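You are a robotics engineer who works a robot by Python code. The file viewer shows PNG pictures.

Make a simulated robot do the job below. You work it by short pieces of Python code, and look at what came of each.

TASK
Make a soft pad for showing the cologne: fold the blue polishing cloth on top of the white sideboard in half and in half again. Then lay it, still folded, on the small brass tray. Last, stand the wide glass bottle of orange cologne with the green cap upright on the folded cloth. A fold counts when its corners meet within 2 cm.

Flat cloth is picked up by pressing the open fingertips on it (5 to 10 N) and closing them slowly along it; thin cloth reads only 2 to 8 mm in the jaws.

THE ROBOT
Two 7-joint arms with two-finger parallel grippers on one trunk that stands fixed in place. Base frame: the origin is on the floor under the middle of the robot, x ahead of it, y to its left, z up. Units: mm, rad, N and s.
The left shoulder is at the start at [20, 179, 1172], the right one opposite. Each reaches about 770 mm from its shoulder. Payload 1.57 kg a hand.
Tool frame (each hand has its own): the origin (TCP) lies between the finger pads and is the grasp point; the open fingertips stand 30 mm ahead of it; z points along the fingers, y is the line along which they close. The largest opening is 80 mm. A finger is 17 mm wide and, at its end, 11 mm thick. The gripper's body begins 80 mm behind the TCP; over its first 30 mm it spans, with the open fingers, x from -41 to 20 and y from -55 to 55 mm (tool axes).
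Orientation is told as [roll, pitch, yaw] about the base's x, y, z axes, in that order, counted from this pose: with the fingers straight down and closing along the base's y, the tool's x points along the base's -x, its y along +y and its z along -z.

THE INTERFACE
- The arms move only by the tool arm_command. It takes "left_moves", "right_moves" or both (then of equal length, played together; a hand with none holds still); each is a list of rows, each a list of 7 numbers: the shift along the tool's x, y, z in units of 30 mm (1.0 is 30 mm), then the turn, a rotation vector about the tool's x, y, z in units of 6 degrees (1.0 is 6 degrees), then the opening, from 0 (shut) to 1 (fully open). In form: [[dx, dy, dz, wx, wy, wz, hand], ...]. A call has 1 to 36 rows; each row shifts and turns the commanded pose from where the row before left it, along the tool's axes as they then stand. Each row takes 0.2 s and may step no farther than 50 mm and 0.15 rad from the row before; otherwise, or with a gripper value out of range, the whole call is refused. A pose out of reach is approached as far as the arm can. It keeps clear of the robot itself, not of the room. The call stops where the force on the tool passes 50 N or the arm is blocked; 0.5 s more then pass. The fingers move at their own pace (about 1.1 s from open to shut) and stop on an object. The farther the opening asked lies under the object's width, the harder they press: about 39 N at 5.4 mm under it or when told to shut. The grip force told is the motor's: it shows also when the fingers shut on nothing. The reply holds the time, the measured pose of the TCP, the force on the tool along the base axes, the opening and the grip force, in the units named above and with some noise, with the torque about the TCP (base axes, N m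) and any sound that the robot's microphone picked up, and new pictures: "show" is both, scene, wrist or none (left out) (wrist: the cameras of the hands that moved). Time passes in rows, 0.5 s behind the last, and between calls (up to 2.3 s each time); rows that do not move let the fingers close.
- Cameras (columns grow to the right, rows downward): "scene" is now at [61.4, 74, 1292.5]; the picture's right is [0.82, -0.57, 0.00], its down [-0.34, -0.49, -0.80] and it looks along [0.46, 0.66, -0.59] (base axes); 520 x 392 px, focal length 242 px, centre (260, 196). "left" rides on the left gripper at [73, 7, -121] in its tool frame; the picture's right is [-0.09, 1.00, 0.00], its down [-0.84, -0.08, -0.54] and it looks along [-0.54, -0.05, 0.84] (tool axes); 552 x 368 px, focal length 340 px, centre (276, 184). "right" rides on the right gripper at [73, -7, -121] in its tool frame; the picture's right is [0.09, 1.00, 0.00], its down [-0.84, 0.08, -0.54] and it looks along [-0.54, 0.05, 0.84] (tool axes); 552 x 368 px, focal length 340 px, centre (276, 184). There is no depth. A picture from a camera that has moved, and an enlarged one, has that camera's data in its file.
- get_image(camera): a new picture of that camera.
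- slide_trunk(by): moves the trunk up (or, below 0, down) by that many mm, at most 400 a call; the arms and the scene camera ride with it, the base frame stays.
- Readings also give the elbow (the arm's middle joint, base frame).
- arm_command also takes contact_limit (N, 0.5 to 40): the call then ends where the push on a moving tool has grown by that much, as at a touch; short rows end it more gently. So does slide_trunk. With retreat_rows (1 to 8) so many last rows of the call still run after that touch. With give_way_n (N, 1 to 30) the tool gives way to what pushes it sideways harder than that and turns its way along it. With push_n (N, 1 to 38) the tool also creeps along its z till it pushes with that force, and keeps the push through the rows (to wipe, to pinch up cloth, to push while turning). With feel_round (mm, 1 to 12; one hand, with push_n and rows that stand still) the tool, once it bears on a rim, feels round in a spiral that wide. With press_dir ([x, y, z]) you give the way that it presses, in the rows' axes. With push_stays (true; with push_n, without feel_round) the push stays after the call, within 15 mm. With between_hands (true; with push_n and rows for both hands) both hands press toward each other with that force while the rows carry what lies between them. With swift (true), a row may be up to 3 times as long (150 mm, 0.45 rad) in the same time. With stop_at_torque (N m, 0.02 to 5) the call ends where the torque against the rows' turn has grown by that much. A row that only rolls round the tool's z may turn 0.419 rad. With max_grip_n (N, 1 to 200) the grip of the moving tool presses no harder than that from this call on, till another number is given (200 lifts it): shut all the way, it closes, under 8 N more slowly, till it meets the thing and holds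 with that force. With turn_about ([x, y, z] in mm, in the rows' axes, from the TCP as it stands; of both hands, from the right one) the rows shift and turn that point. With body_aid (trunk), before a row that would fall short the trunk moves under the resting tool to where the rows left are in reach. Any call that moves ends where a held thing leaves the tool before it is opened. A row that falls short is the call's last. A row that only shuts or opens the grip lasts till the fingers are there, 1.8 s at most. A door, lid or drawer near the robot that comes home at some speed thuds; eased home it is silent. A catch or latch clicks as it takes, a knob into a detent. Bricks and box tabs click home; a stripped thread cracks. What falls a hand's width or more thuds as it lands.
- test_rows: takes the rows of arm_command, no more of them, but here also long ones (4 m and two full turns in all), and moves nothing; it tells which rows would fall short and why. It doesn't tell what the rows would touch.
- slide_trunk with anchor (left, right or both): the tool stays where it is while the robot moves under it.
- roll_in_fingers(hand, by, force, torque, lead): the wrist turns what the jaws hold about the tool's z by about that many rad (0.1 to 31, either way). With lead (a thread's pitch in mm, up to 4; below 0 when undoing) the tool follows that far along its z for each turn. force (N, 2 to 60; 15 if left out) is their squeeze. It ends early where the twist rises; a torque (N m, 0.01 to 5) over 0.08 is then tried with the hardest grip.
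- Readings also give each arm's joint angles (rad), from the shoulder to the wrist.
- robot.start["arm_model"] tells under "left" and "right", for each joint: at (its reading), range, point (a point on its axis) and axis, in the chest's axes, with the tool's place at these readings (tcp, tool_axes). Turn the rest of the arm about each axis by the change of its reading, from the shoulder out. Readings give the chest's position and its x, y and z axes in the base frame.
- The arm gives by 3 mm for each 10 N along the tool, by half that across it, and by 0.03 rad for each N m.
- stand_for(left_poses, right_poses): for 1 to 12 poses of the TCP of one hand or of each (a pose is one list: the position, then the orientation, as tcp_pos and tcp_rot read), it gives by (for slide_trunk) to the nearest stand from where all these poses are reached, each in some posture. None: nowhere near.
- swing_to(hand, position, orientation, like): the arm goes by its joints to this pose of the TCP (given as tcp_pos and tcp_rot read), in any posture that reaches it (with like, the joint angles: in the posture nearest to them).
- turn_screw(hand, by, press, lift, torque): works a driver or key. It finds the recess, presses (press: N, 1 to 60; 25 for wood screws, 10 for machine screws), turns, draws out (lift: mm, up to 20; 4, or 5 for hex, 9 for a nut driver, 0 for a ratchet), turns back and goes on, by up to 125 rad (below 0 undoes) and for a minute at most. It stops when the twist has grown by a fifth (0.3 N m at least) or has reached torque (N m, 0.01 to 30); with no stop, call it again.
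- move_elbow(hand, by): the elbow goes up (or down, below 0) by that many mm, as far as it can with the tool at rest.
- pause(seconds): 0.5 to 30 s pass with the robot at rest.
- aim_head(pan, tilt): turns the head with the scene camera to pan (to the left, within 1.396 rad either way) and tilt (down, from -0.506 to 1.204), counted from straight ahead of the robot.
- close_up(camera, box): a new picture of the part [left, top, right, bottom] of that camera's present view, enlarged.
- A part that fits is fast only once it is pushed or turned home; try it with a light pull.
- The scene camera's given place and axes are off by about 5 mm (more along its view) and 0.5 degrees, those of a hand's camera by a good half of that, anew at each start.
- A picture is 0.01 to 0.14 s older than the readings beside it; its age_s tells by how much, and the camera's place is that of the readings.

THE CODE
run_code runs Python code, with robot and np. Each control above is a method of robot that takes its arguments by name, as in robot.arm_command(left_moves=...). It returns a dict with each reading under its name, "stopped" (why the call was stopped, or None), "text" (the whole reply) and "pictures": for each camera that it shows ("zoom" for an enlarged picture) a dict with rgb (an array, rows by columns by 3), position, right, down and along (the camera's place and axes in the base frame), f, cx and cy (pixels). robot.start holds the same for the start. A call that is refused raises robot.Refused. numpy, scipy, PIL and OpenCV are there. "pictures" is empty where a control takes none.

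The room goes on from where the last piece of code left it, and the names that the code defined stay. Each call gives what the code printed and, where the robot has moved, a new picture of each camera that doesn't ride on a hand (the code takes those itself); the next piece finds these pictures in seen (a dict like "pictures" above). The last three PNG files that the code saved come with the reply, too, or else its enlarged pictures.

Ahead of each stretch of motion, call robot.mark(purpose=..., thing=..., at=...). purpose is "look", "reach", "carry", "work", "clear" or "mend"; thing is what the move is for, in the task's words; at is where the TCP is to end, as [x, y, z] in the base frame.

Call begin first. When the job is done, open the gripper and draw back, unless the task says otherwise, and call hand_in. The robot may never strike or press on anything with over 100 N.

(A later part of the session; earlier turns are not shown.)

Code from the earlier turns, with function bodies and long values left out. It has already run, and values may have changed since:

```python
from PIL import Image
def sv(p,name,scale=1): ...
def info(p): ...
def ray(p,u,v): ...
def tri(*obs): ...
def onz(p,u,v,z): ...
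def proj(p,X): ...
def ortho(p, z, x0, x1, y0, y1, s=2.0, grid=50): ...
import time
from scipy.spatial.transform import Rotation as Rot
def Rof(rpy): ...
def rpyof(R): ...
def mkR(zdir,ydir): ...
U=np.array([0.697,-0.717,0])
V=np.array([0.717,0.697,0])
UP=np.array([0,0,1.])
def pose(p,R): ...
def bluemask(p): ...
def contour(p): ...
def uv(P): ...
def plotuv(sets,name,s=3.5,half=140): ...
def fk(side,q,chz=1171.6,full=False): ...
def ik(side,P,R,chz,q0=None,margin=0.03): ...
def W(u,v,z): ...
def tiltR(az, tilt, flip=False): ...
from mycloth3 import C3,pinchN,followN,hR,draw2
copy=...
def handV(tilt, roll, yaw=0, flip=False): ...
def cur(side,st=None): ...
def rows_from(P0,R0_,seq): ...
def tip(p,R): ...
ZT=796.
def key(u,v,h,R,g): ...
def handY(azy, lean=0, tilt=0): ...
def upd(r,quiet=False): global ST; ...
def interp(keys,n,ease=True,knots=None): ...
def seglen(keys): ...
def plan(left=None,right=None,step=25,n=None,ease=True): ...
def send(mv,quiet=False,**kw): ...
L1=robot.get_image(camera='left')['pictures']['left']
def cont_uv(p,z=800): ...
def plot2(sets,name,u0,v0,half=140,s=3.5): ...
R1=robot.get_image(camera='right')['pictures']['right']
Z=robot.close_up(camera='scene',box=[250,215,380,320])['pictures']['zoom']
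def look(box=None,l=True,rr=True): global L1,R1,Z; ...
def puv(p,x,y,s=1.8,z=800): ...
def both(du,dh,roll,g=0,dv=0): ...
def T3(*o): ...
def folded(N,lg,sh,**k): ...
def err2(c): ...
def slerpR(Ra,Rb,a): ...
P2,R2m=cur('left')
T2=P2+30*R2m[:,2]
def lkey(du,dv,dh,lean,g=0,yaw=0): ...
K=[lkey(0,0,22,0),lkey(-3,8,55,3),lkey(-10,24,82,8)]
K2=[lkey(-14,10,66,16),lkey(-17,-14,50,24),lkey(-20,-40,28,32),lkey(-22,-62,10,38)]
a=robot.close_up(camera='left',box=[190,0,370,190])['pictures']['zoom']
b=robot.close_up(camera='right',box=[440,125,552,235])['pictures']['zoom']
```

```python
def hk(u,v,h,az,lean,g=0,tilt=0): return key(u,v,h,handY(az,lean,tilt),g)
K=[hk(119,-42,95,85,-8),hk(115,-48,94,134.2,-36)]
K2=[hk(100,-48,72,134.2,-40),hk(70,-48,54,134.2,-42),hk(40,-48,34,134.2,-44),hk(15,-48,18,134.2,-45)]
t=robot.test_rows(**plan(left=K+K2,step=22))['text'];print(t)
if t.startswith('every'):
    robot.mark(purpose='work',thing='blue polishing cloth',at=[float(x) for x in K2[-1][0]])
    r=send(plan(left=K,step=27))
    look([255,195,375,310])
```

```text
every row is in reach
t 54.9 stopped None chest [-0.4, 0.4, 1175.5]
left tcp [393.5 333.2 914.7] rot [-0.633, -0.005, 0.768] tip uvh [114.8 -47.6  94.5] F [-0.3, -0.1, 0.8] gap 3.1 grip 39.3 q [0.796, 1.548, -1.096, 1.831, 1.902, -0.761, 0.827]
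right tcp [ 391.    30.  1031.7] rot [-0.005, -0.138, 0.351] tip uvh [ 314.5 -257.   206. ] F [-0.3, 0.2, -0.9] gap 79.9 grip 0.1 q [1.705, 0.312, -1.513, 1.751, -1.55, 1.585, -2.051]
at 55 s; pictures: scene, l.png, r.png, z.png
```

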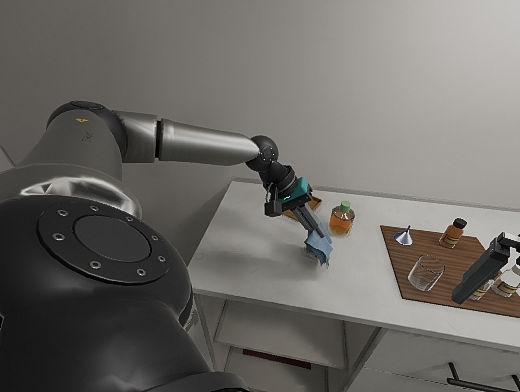

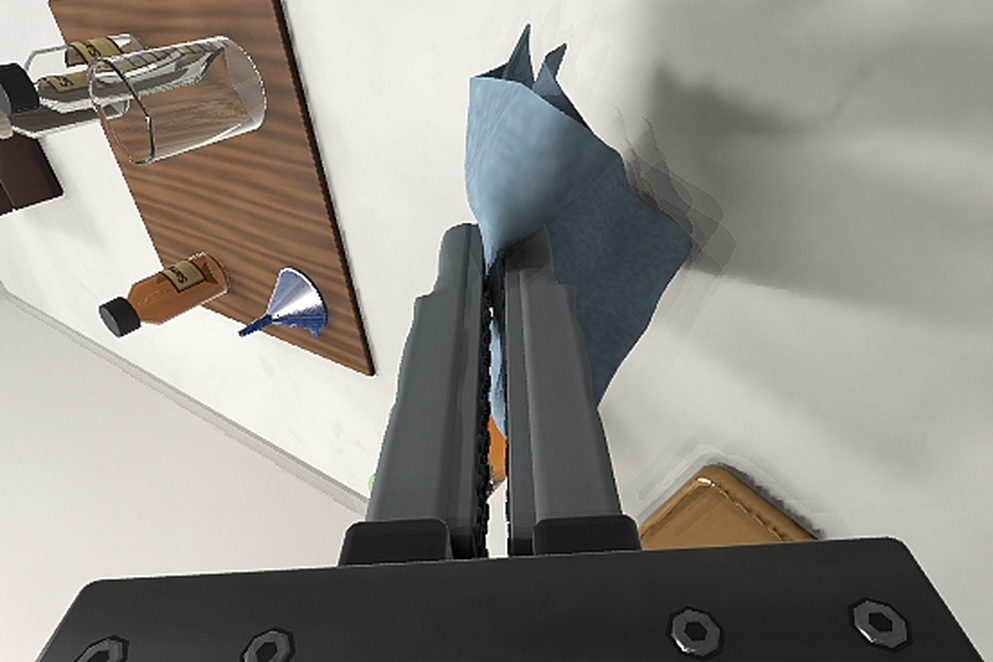

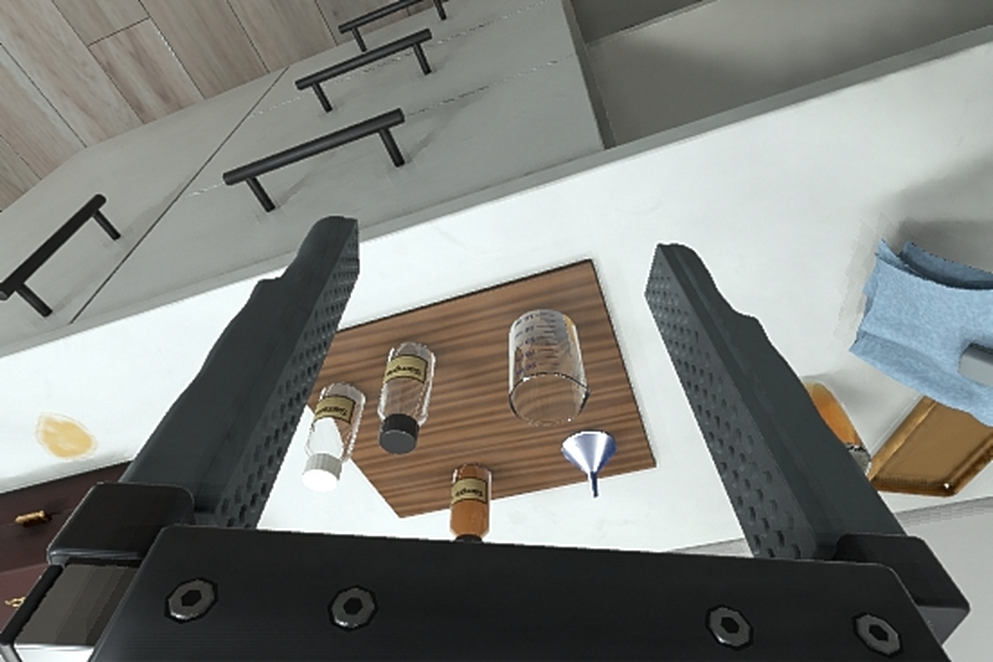

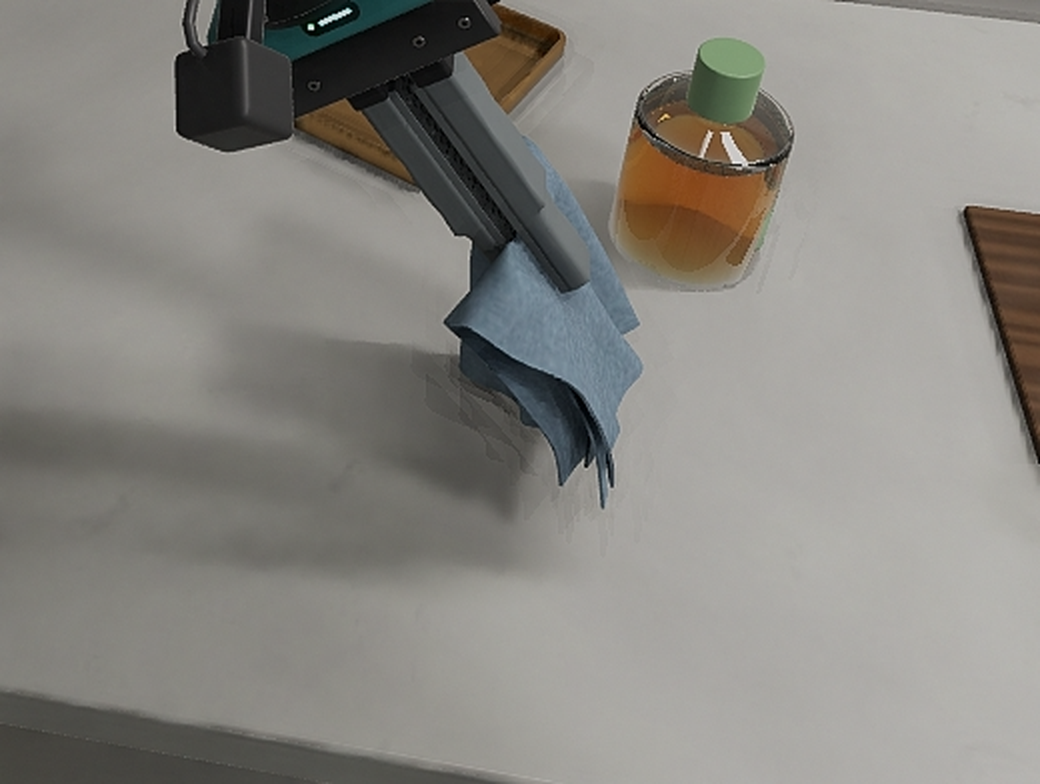

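```python
print('lead foldside',T3((Z,462/2,370/2),(L1,692/1.8,242/1.8)))
for h in(5,12,20): print(h,puv(L1,692,242,z=ZT+h),puv(Z,462,370,s=2,z=ZT+h))
print('NR',T3((Z,604/2,508/2),(L1,528/1.8,24/1.8)),'FL',T3((Z,561/2,486/2),(L1,566/1.8,43/1.8)))
print('trail foldside',T3((Z,639/2,324/2),(R1,849/1.8,349/1.8)))
b=robot.close_up(camera='scene',box=[298,235,343,275])['pictures']['zoom'];sv(b,'z2.png',2)
b=robot.close_up(camera='right',box=[460,115,552,240])['pictures']['zoom'];sv(b,'z3.png',2)
```

```text
lead foldside (array([ 89.6, -19.2,   6.1]), [0.3, 0.3])
5 [ 90.3 -18.4] [ 89.4 -18.5]
12 [ 87.8 -21.9] [ 88.9 -24.9]
20 [ 85.  -25.8] [ 88.3 -32.1]
NR (array([136.4, -97.8,  36.2]), [0.5, 0.5]) FL (array([122.2, -92.5,  37.5]), [0.5, 0.5])
trail foldside (array([151.7,  -9. ,  35. ]), [0.9, 0.9])
at 55 s; pictures: z2.png, z3.png
```

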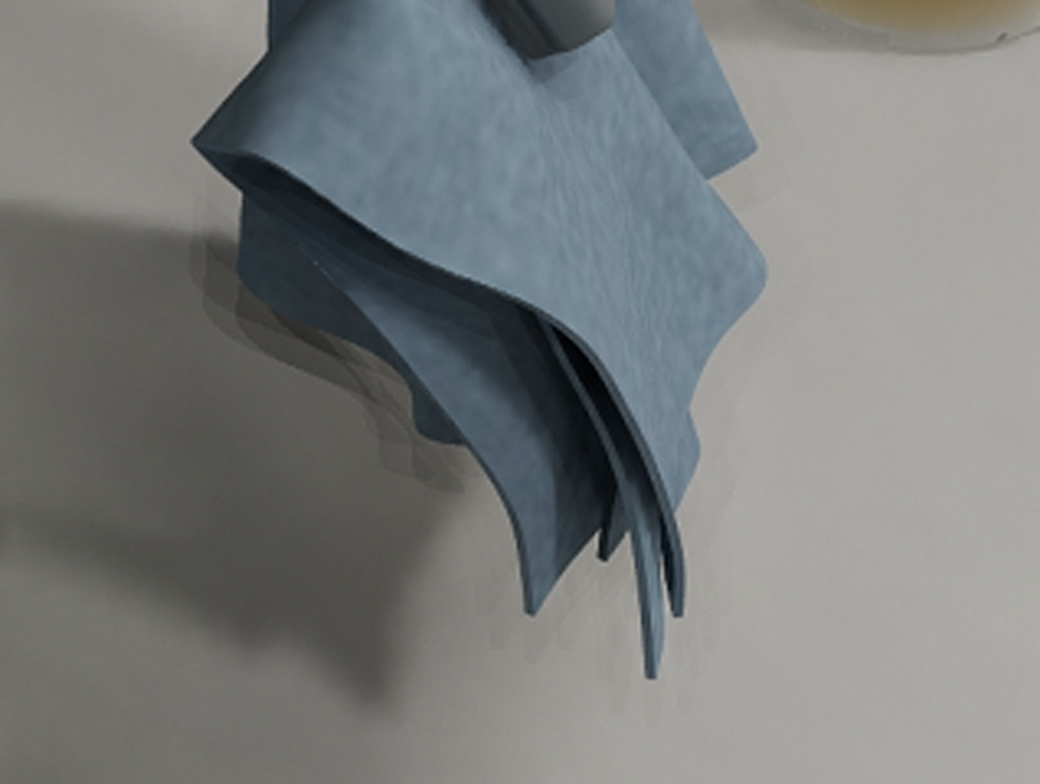

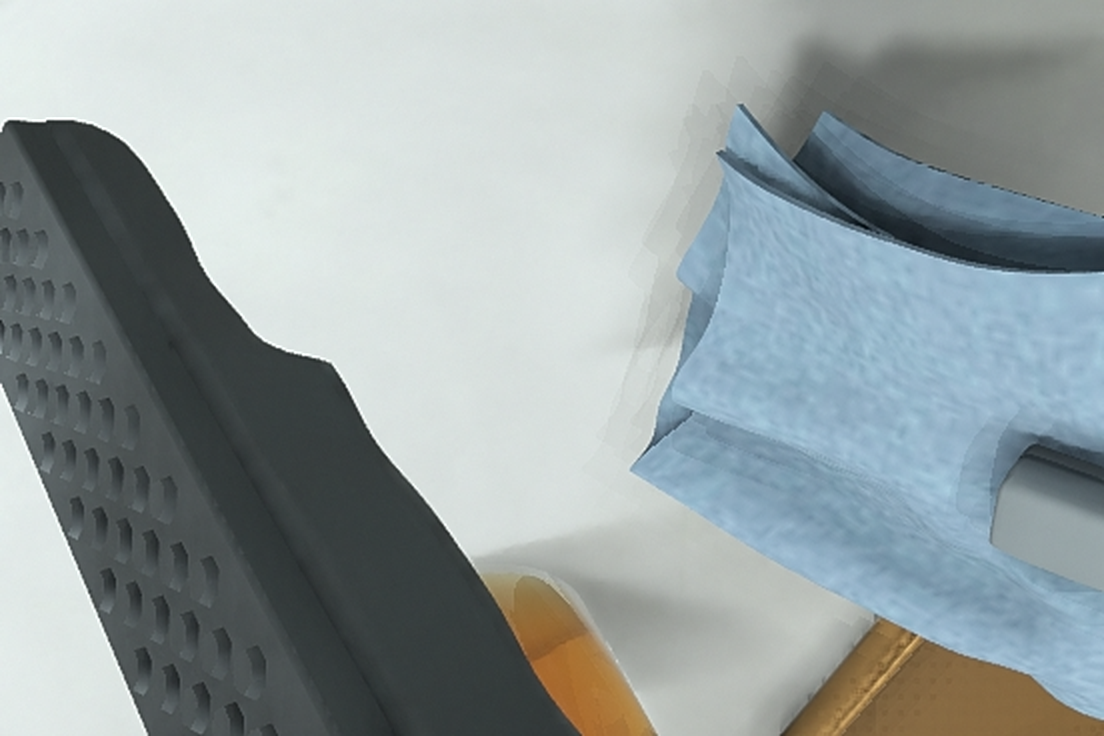

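```python
K2=[hk(95,-48,85,134.2,-40),hk(65,-48,72,134.2,-43),hk(38,-48,54,134.2,-45)]
r=send(plan(left=K2,step=9))
look([235,195,355,310],rr=False)
```

```text
t 57.7 stopped None chest [-0.2, 0.5, 1175.5]
left tcp [337.5 391.1 870.7] rot [-0.785, -0.003, 0.772] tip uvh [ 37.7 -47.3  53.5] F [0.0, -0.5, 0.7] gap 3.1 grip 38.9 q [0.723, 1.689, -1.377, 1.7, 2.684, -0.59, -0.065]
right tcp [ 391.2   30.  1031.6] rot [-0.005, -0.138, 0.351] tip uvh [ 314.7 -256.9  205.9] F [-0.5, -0.1, -0.7] gap 79.9 grip 0.2 q [1.705, 0.312, -1.513, 1.751, -1.55, 1.585, -2.051]
at 58 s; pictures: scene, l.png, z.png
```

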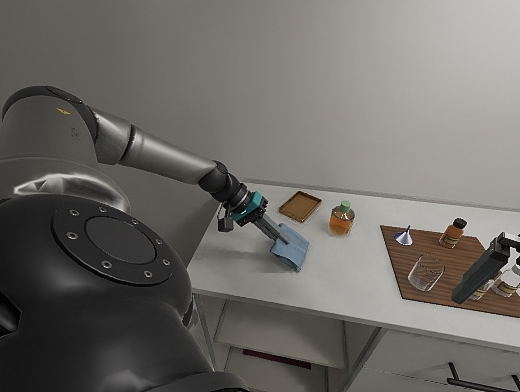

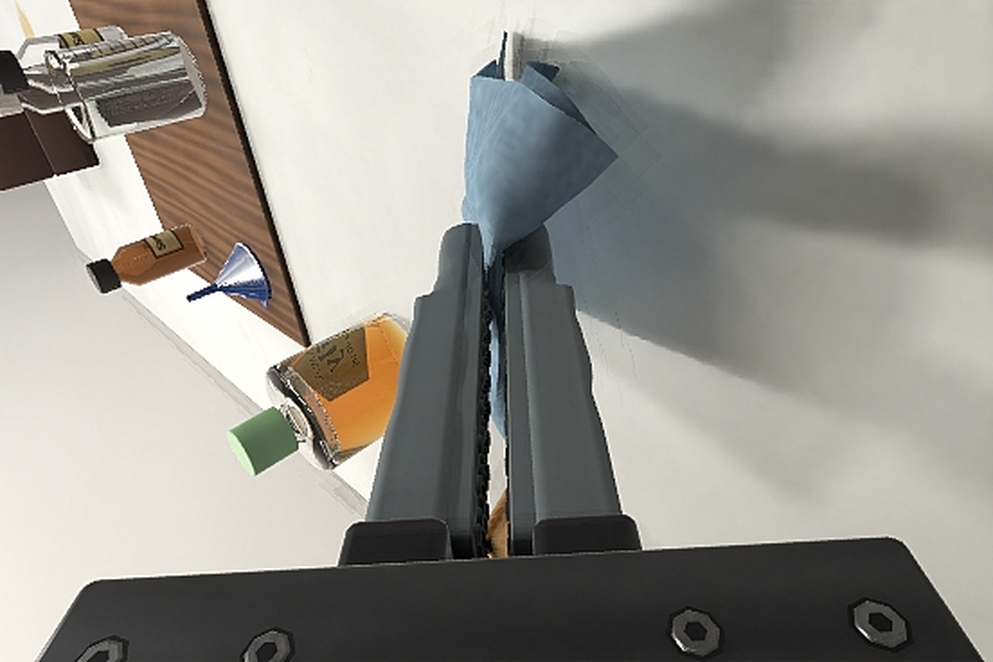

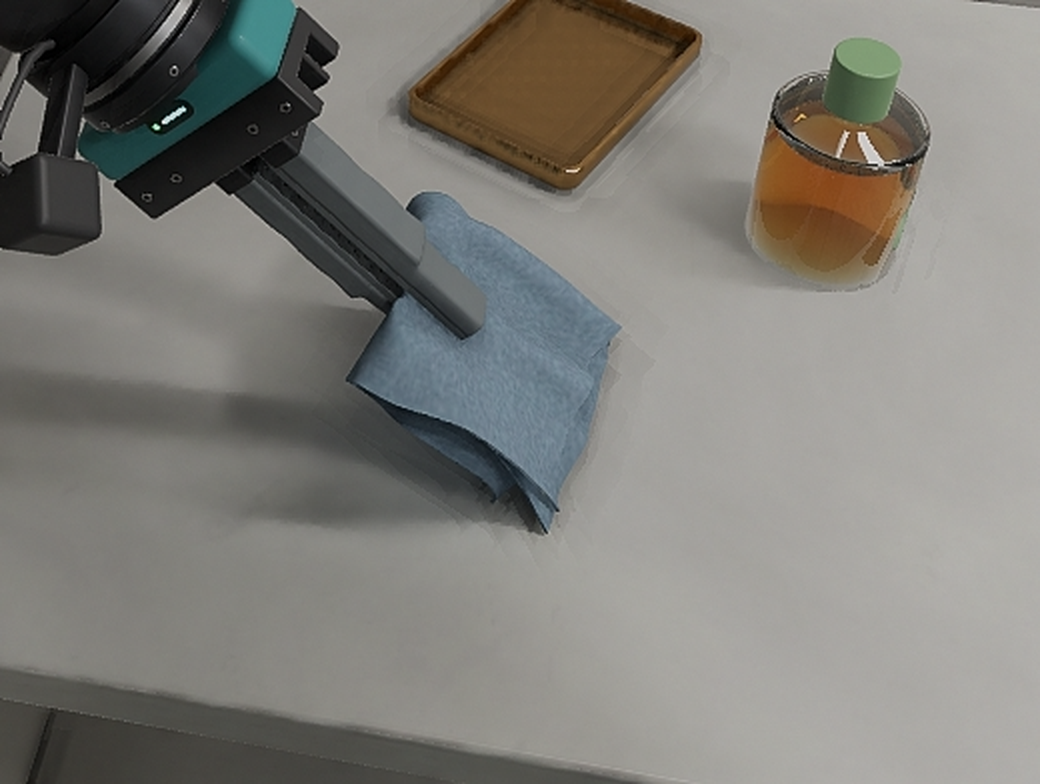

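```python
K2=[hk(20,-48,36,134.2,-45),hk(5,-48,19,134.2,-45)]
mv=plan(left=K2,step=8);t=robot.test_rows(**mv)['text'];print(t)
if t.startswith('every'):
    r=send(mv)
    look([245,215,325,285],rr=False)
```

```text
every row is in reach
t 59.4 stopped None chest [-0.3, 0.4, 1175.5]
left tcp [314.1 413.7 836.4] rot [-0.787, 0.003, 0.773] tip uvh [  5.2 -48.5  19.2] F [-1.0, 0.8, 0.2] gap 3.1 grip 39.3 q [0.794, 1.653, -1.578, 1.576, 2.878, -0.635, -0.321]
right tcp [ 391.1   30.  1031.6] rot [-0.005, -0.138, 0.351] tip uvh [ 314.6 -257.   205.9] F [-0.5, -0.5, 0.8] gap 79.9 grip 0.1 q [1.705, 0.312, -1.513, 1.751, -1.55, 1.585, -2.051]
at 59 s; pictures: scene, l.png, z.png
```

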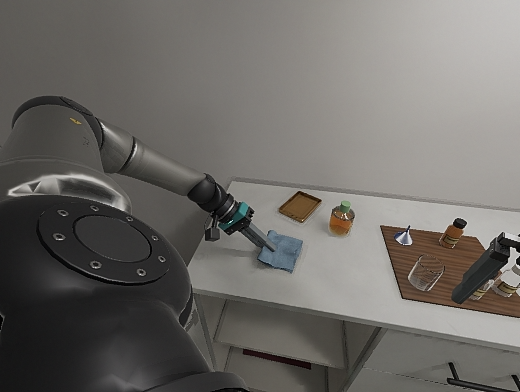

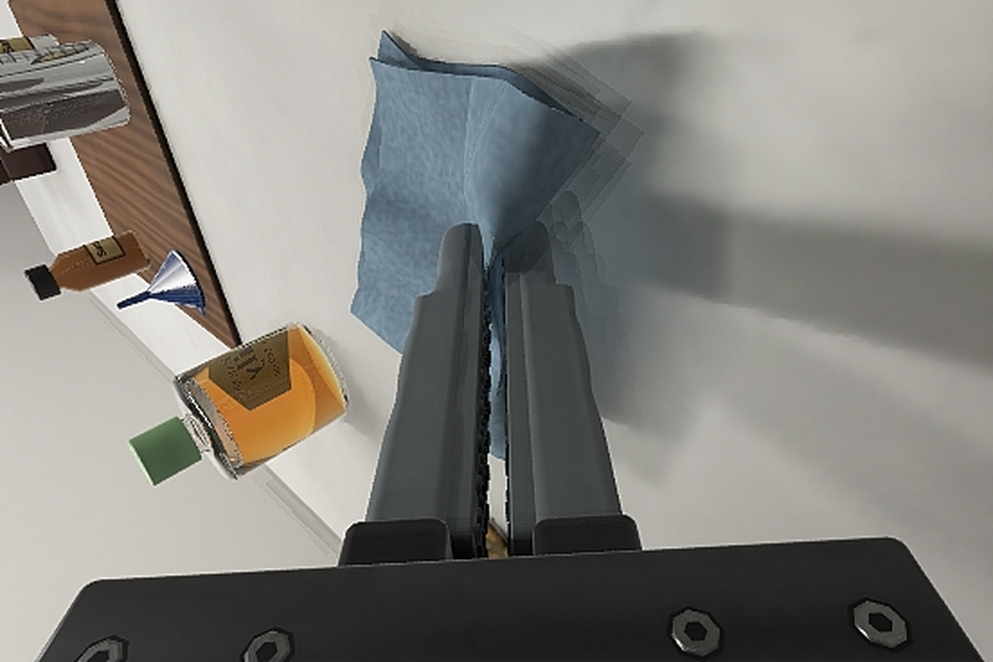

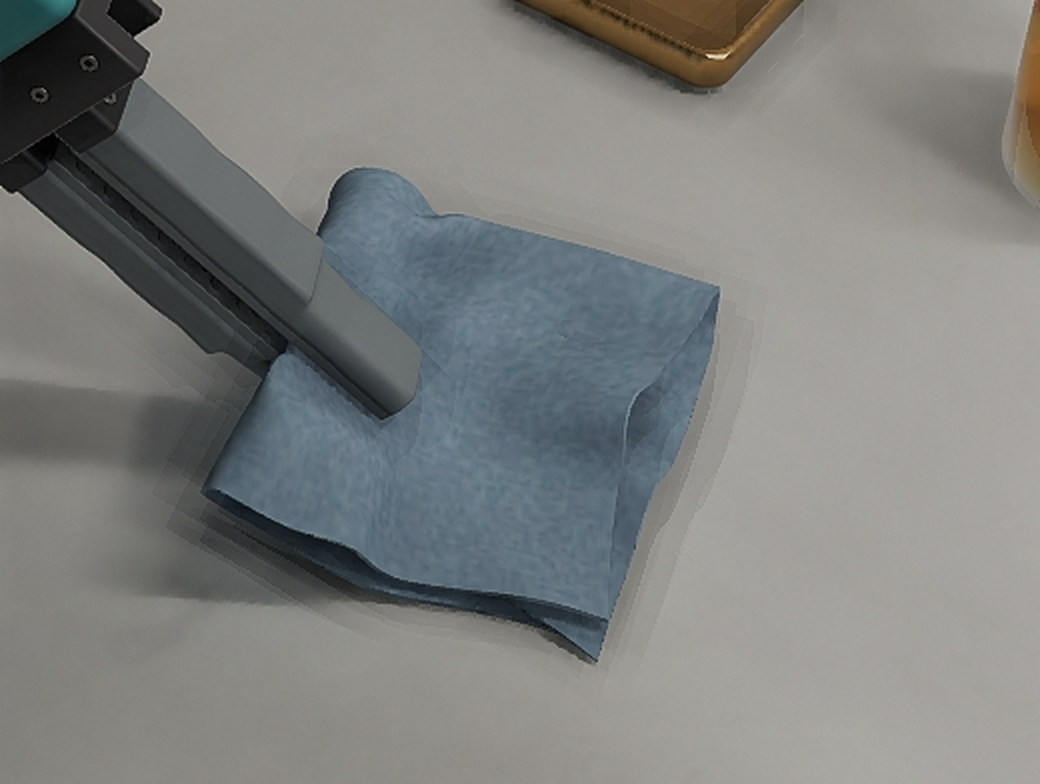

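```python
b=robot.close_up(camera='scene',box=[268,252,302,278])['pictures']['zoom'];sv(b,'z2.png',2);B=b
a=robot.close_up(camera='left',box=[190,5,290,70])['pictures']['zoom'];sv(a,'z.png',2);A=a
R1=robot.get_image(camera='right')['pictures']['right'];sv(R1,'r.png',1.8)
print('NR',T3((Z,598/2,661/2),(L1,385/1.8,31/1.8)),'NL',T3((Z,607/2,620/2),(L1,369/1.8,57/1.8)),'apex',T3((Z,202/2,491/2),(L1,599/1.8,131/1.8)),'trailfold',T3((Z,719/2,288/2),(L1,351/1.8,313/1.8)))
```

```text
NR (array([  58.9, -101.5,    6. ]), [1.7, 1.7]) NL (array([ 59.8, -95.6,  12.6]), [1.7, 1.7]) apex (array([-30.5, -87.2,  22.4]), [1.1, 1.1]) trailfold (array([ 76.7, -10.7,  29.8]), [2.1, 2.1])
at 59 s; pictures: z2.png, z.png, r.png
```

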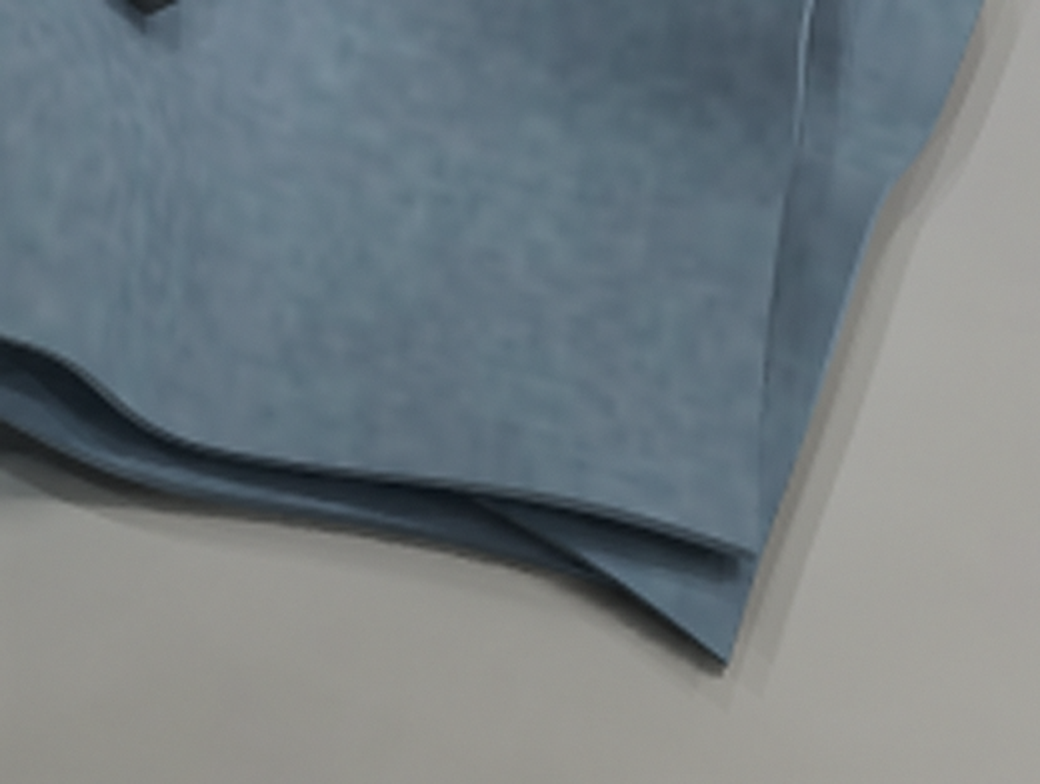

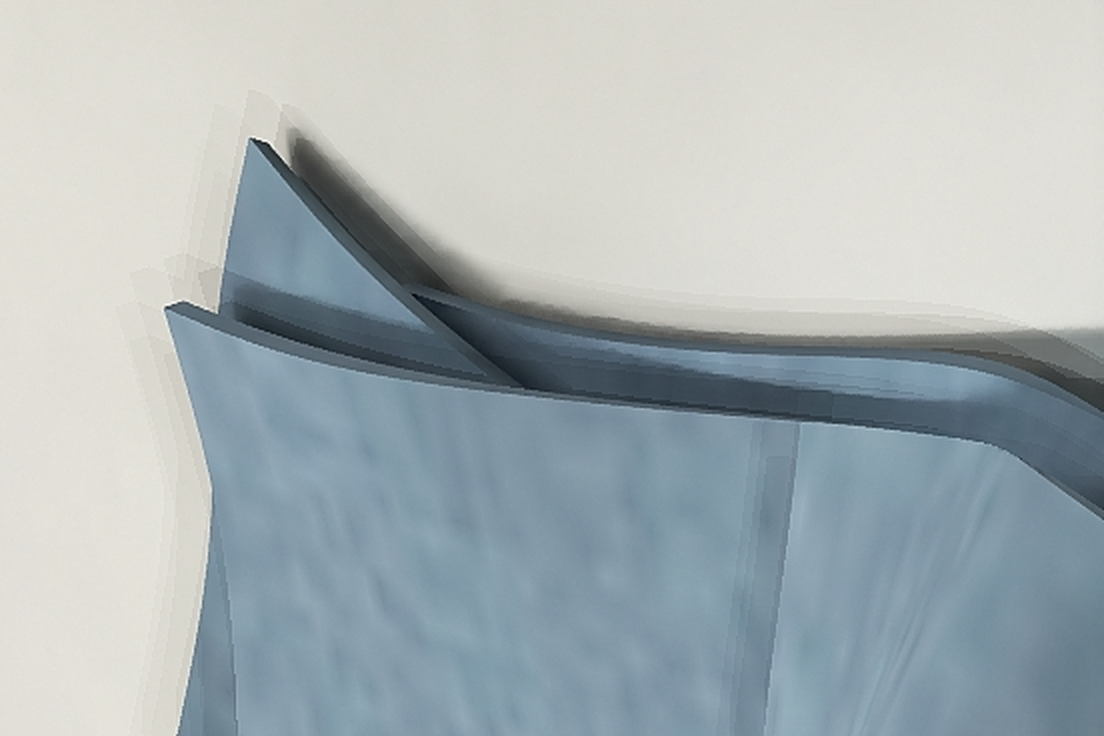

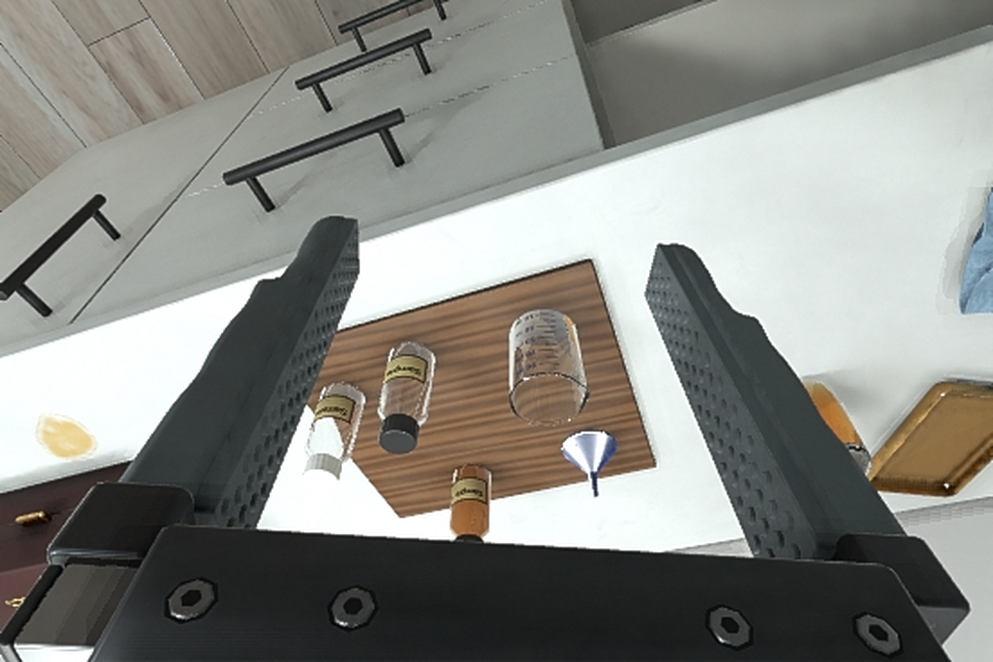

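```python
Sx=dict(seen['scene']);k=9.8
Sx.update(f=242.5*k,cx=260-(320.5-260)*k,cy=196-(255-196)*k)
for n,(x,y) in dict(FL=(532,612),FR=(603,558),NR=(651,677),NL=(678,615)).items():
    print(n,[(h,puv(Sx,x,y,s=2,z=ZT+h).tolist()) for h in(32,36,40,44)])
```

```text
FL [(32, [122.9, -88.3]), (36, [122.3, -91.5]), (40, [121.7, -94.7]), (44, [121.1, -98.0])]
FR [(32, [131.4, -78.6]), (36, [130.7, -81.9]), (40, [130.0, -85.2]), (44, [129.3, -88.6])]
NR [(32, [136.6, -95.0]), (36, [135.9, -98.2]), (40, [135.1, -101.4]), (44, [134.4, -104.5])]
NL [(32, [140.0, -85.4]), (36, [139.2, -88.6]), (40, [138.5, -91.9]), (44, [137.7, -95.2])]
at 59 s; pictures: none, as the robot has not moved
```

```python
print('NR',T3((B,725/2,662/2),(A,252/2,139/2)),'NL',T3((B,755/2,552/2),(A,166/2,308/2)))
for h in(5,7):
    print(h,'A edge',[puv(A,x,y,s=2,z=ZT+h).tolist() for x,y in((415,287),(500,315),(620,338),(800,350),(940,352))])
    print(h,'A NR',puv(A,252,139,s=2,z=ZT+h),'NR edge',puv(A,400,280,s=2,z=ZT+h))
    print(h,'B edge',[puv(B,x,y,s=2,z=ZT+h).tolist() for x,y in((605,574),(500,550),(380,527),(200,497))],'NR',puv(B,725,662,s=2,z=ZT+h))
```

```text
NR (array([  58.5, -101.9,    6.9]), [1.8, 1.8]) NL (array([ 59.8, -95.4,  12.6]), [1.8, 1.8])
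5 A edge [[51.9, -93.9], [45.7, -93.0], [37.2, -92.4], [25.1, -92.5], [16.4, -92.9]]
5 A NR [  63.2 -100.1] NR edge [ 53.  -94.2]
5 B edge [[47.8, -96.2], [39.3, -95.6], [29.5, -95.2], [14.8, -95.1]] NR [  58.  -102.7]
7 A edge [[49.3, -94.4], [43.2, -93.4], [34.8, -92.9], [22.9, -93.0], [14.4, -93.4]]
7 A NR [  60.3 -100.4] NR edge [ 50.3 -94.6]
7 B edge [[47.8, -97.7], [39.3, -97.1], [29.6, -96.7], [15.0, -96.6]] NR [  58.  -104.2]
at 59 s; pictures: none, as the robot has not moved
```

```python
AZ=134.2
K=[hk(22,-48,50,AZ,-42),hk(42,-48,82,AZ,-34),hk(52,-48,96,AZ,-26)]
mv=plan(left=K,step=12);t=robot.test_rows(**mv)['text'];print(t)
if t.startswith('every'):
    robot.mark(purpose='mend',thing='blue polishing cloth',at=[float(x) for x in hk(85,-48,6,AZ,0)[0]])
    r=send(mv)
    look([250,205,340,285],rr=False)
```

```text
every row is in reach
t 61.8 stopped None chest [-0.2, -0.1, 1175.1]
left tcp [353.  375.6 920.1] rot [-0.454, 0.001, 0.77] tip uvh [ 51.6 -47.2  97.1] F [-0.7, 0.2, -0.7] gap 3.1 grip 39.4 q [0.846, 1.648, -1.115, 1.855, 1.847, -0.934, 0.857]
right tcp [ 391.1   30.  1031.6] rot [-0.005, -0.138, 0.351] tip uvh [ 314.6 -257.   205.9] F [-0.4, -0.8, -0.1] gap 79.9 grip 0.0 q [1.707, 0.311, -1.511, 1.749, -1.548, 1.587, -2.051]
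at 63 s; pictures: scene, l.png, z.png
```

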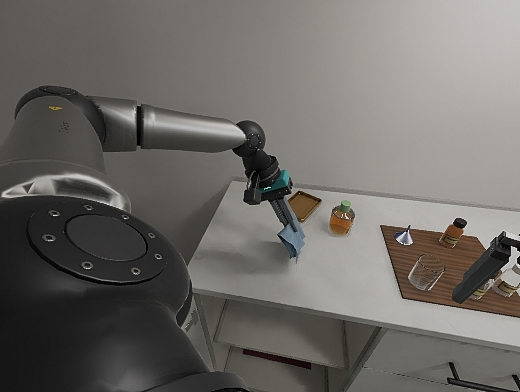

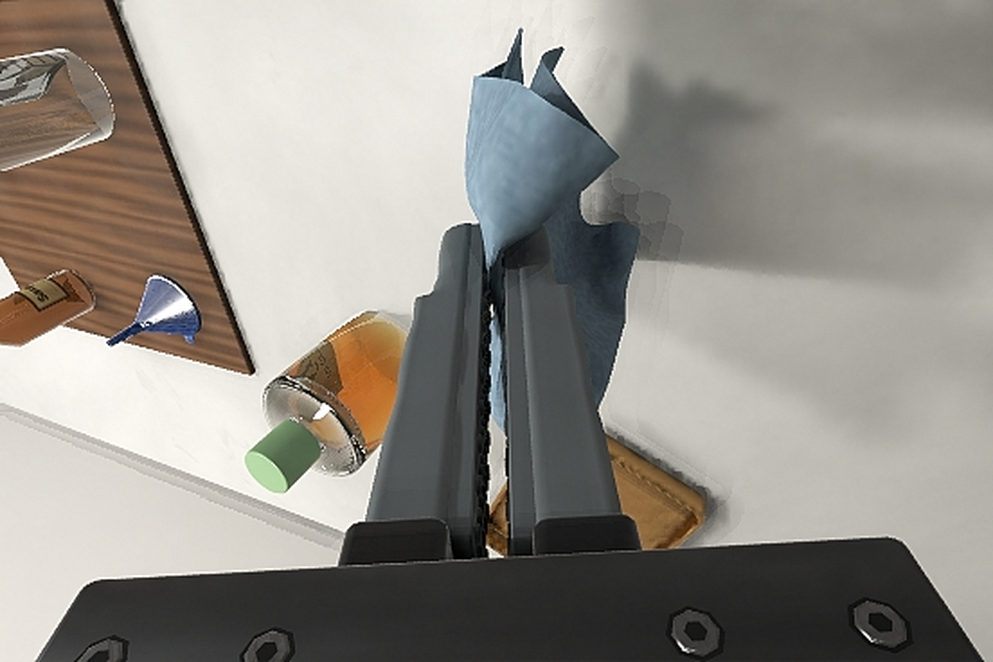

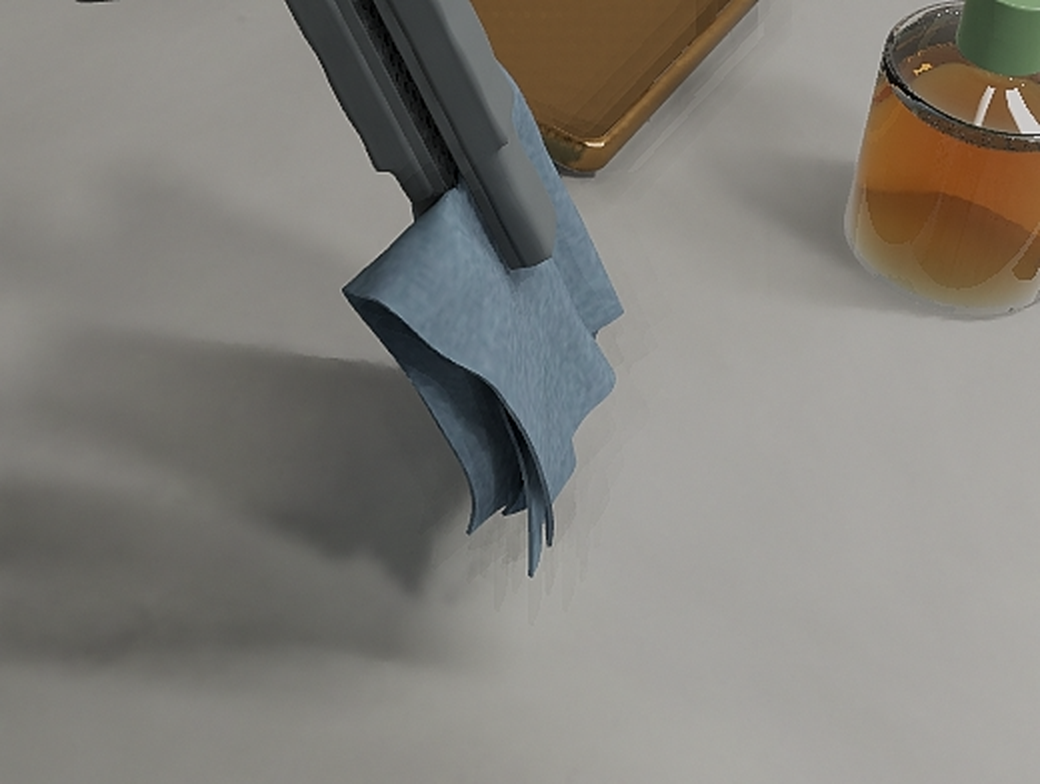

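```python
for h in(6,12): print(h,puv(L1,638,226,z=ZT+h))
print('NR',T3((Z,532/2,576/2),(L1,521/1.8,28/1.8)),'FL',T3((Z,469/2,534/2),(L1,563/1.8,48/1.8)),'FR',[(h,puv(Z,504,514,s=2,z=ZT+h).tolist()) for h in(30,34,38)])
K=[hk(66,-48,86,AZ,-20),hk(86,-48,77,AZ,-12),hk(102,-48,69,AZ,-6)]
r=send(plan(left=K,step=9))
look([265,205,355,285],rr=True)
```

```text
6 [ 37.6 -18.3]
12 [ 36.1 -21. ]
NR (array([ 66.7, -96.4,  37.7]), [1.8, 1.8]) FL (array([ 50.9, -91.1,  42.8]), [1.8, 1.8]) FR [(30, [57.3, -74.2]), (34, [57.3, -77.5]), (38, [57.2, -80.9])]
t 65.0 stopped None chest [-0.0, -0.3, 1177.4]
left tcp [395.7 331.6 895.7] rot [-0.107, -0.001, 0.772] tip uvh [102.9 -47.1  69.9] F [0.8, 0.0, -0.9] gap 3.1 grip 39.2 q [1.016, 1.236, -1.126, 1.745, 1.419, -1.417, 1.244]
right tcp [ 391.3   29.9 1031.4] rot [-0.002, -0.137, 0.351] tip uvh [ 314.7 -256.9  205.7] F [0.6, -0.8, 0.1] gap 79.9 grip 0.0 q [1.703, 0.312, -1.515, 1.751, -1.553, 1.583, -2.049]
at 65 s; pictures: scene, l.png, r.png, z.png
```

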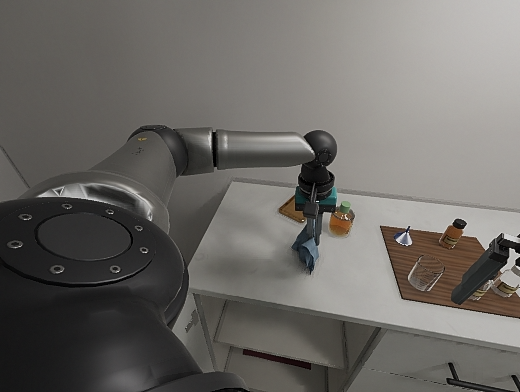

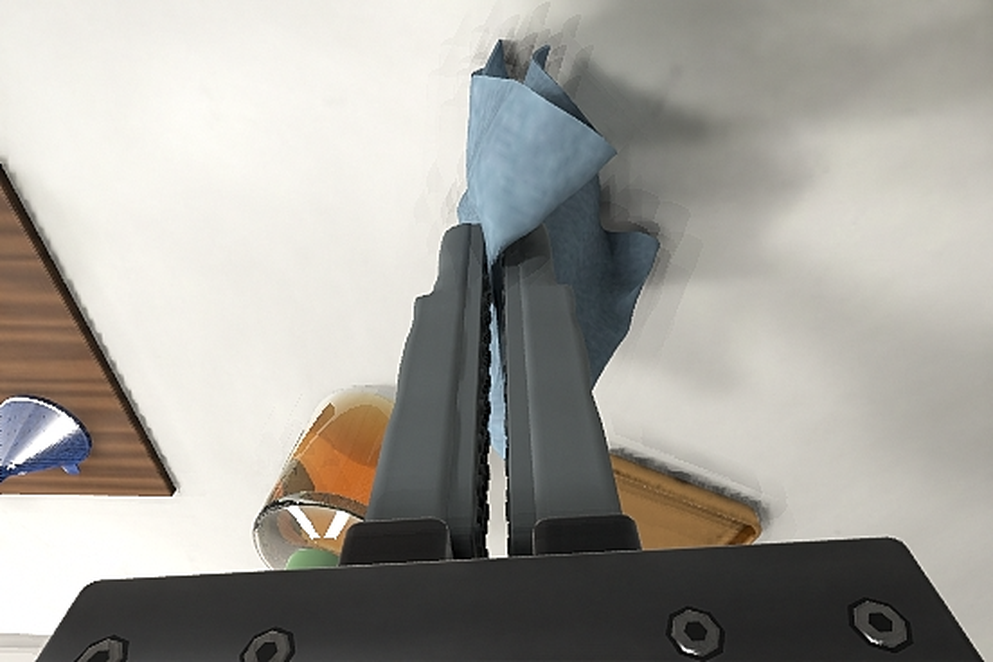

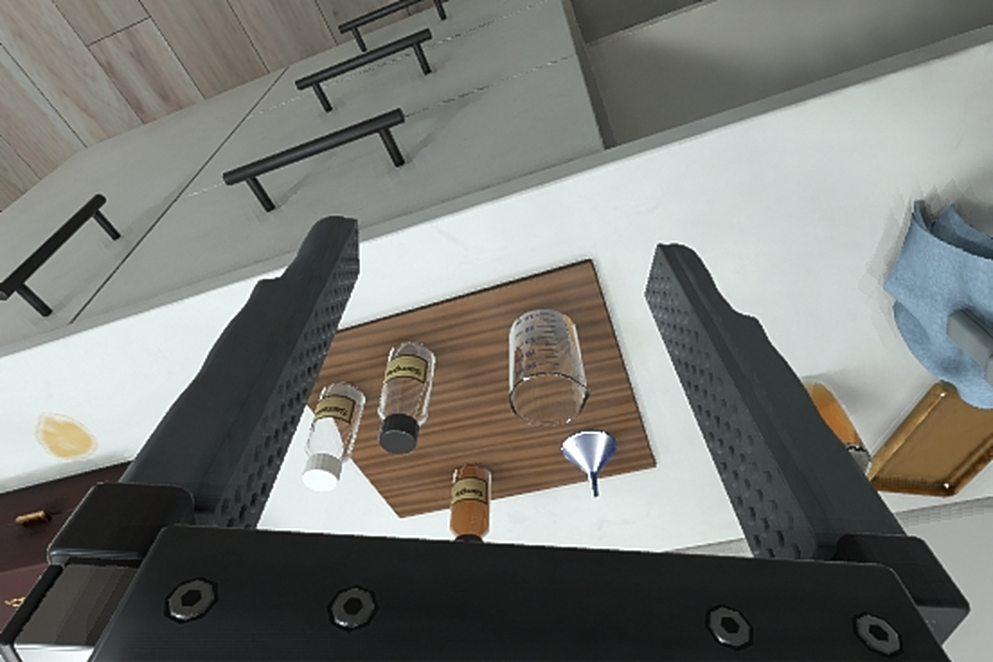

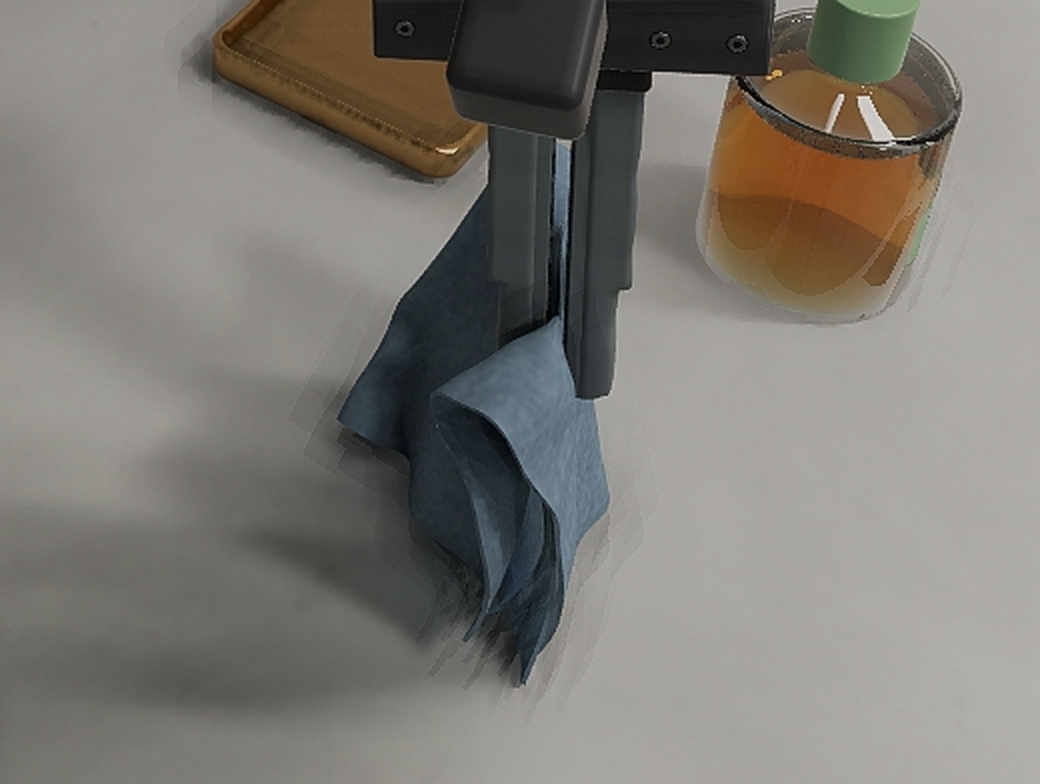

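```python
print('far crease corner',T3((Z,339/2,418/2),(L1,660/1.8,238/1.8)),'NR',T3((Z,524/2,685/2),(L1,500/1.8,40/1.8)),'FL',T3((Z,466/2,640/2),(L1,548/1.8,46/1.8)))
b=robot.close_up(camera='right',box=[470,95,552,235])['pictures']['zoom'];sv(b,'z3.png',2)
def simpath(c,hs,way,ims,g1=5,speed=100,view=(1.45,0.45),start=None):
    def at(o,r): return [(P+o,Rot.from_rotvec(r).as_matrix()@R,g1) for P,R in hs]
    way=[(np.array(w[:3],float),np.array(list(w[3:]) or [0,0,0],float)) for w in [start or (0,0,0)]+list(way)]
    for (p0,r0),(p1,r1) in zip(way[:-1],way[1:]):
        c.run(max(np.linalg.norm(p1-p0)/speed,np.linalg.norm(r1-r0)/1.2,0.05),lambda a:at(p0+(p1-p0)*a,r0+(r1-r0)*a))
        if ims is not None: ims.append(draw2(c,*view))
t=time.time();HANG={};rows=[]
for N,lg,mu in((16,10,0.6),(16,14,0.6),(16,18,0.6)):
    c=folded(N,lg,1,mu=mu,muc=0.6,th=2.0)
    hs=pinchN(c,[(np.array([-4,0,0.]),hR(0,0))],76,g1=5);ims=[draw2(c,1.45,0.45)]
    simpath(c,hs,[(0,0,40),(0,0,95),(0,0,96)],ims)
    m=N//2
    print(N,lg,np.round(c.x[c.corn]).tolist(),np.round(c.x[[m*N,m*N+N-1]]).tolist(),round(time.time()-t))
    HANG[(N,lg)]=(copy.deepcopy(c),hs)
    simpath(c,hs,[(0,0,60),(0,0,30),(0,0,2)],ims,start=(0,0,96));ims.append(draw2(c,0,1.55));rows.append(np.hstack(ims))
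Image.fromarray(np.vstack(rows)).save('sim.png')
```

```text
far crease corner (array([ 49.8, -21.2,   7.5]), [0.3, 0.3]) NR (array([103.3, -91. ,  -1.2]), [0.7, 0.7]) FL (array([ 87.3, -89.8,  10.8]), [0.3, 0.3])
16 10 [[0.0, -23.0, 30.0], [7.0, -21.0, 30.0], [41.0, 17.0, 48.0], [24.0, -1.0, 53.0]] [[-23.0, -29.0, 29.0], [-9.0, 10.0, 35.0]] 6
16 14 [[-6.0, -10.0, 24.0], [-14.0, -1.0, 26.0], [21.0, 28.0, 56.0], [12.0, 20.0, 54.0]] [[-32.0, -8.0, 18.0], [-21.0, 21.0, 48.0]] 16
16 18 [[-4.0, 11.0, 23.0], [-12.0, 14.0, 23.0], [17.0, 10.0, 44.0], [8.0, 11.0, 48.0]] [[-23.0, -9.0, 18.0], [-13.0, 25.0, 44.0]] 26
at 65 s; pictures: z3.png, sim.png
```

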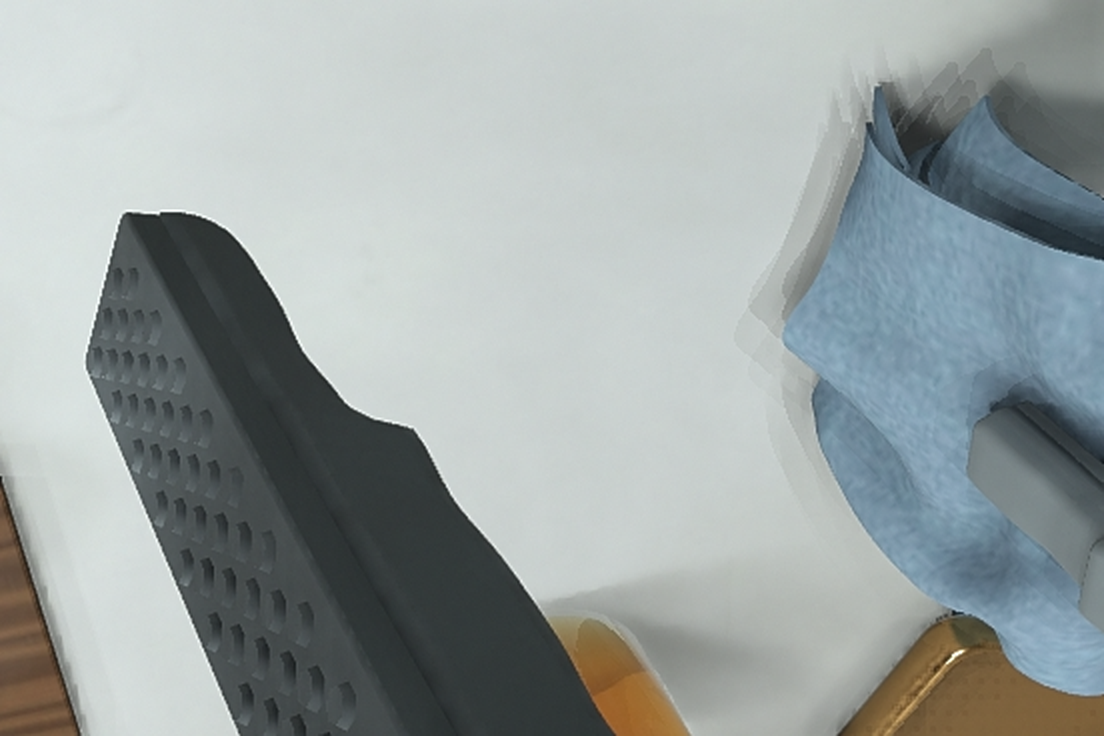

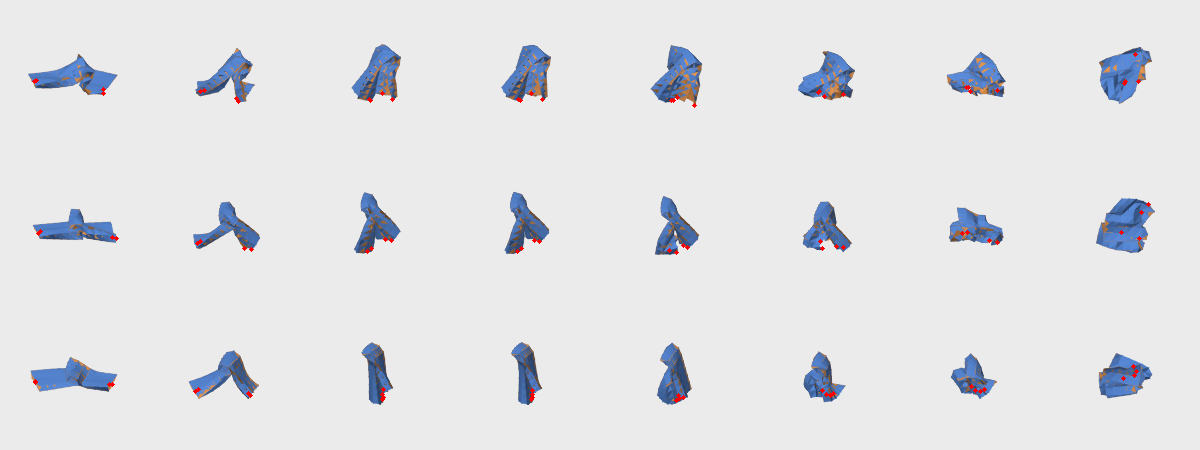

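```python
K=[hk(110,-58,88,AZ,-20),hk(116,-74,95,AZ,-34),hk(100,-70,84,AZ,-39),hk(76,-54,70,AZ,-42),hk(54,-38,52,AZ,-43),hk(40,-26,35,AZ,-43),hk(28,-14,20,AZ,-43)]
mv=plan(left=K,step=11);t=robot.test_rows(**mv)['text'];print(len(mv['left_moves']),t)
if t.startswith('every'):
    robot.mark(purpose='mend',thing='blue polishing cloth',at=[float(x) for x in K[-1][0]])
    r=send(mv)
    look([255,205,335,275],rr=False)
    A=robot.close_up(camera='left',box=[185,0,295,75])['pictures']['zoom'];sv(A,'z2.png',2)
```

```text
24 every row is in reach
t 70.4 stopped None chest [-0.3, -0.2, 1177.4]
left tcp [354.4 419.8 838.5] rot [-0.747, -0.005, 0.769] tip uvh [ 28.1 -15.2  20.5] F [0.2, -0.8, -0.2] gap 3.0 grip 39.3 q [0.705, 1.552, -1.372, 1.466, 2.672, -0.674, -0.112]
right tcp [ 391.1   30.  1031.6] rot [-0.002, -0.138, 0.351] tip uvh [ 314.5 -256.9  205.9] F [-0.7, -0.7, 0.5] gap 79.9 grip 0.1 q [1.703, 0.312, -1.515, 1.751, -1.552, 1.583, -2.049]
at 70 s; pictures: scene, l.png, z.png, z2.png
```

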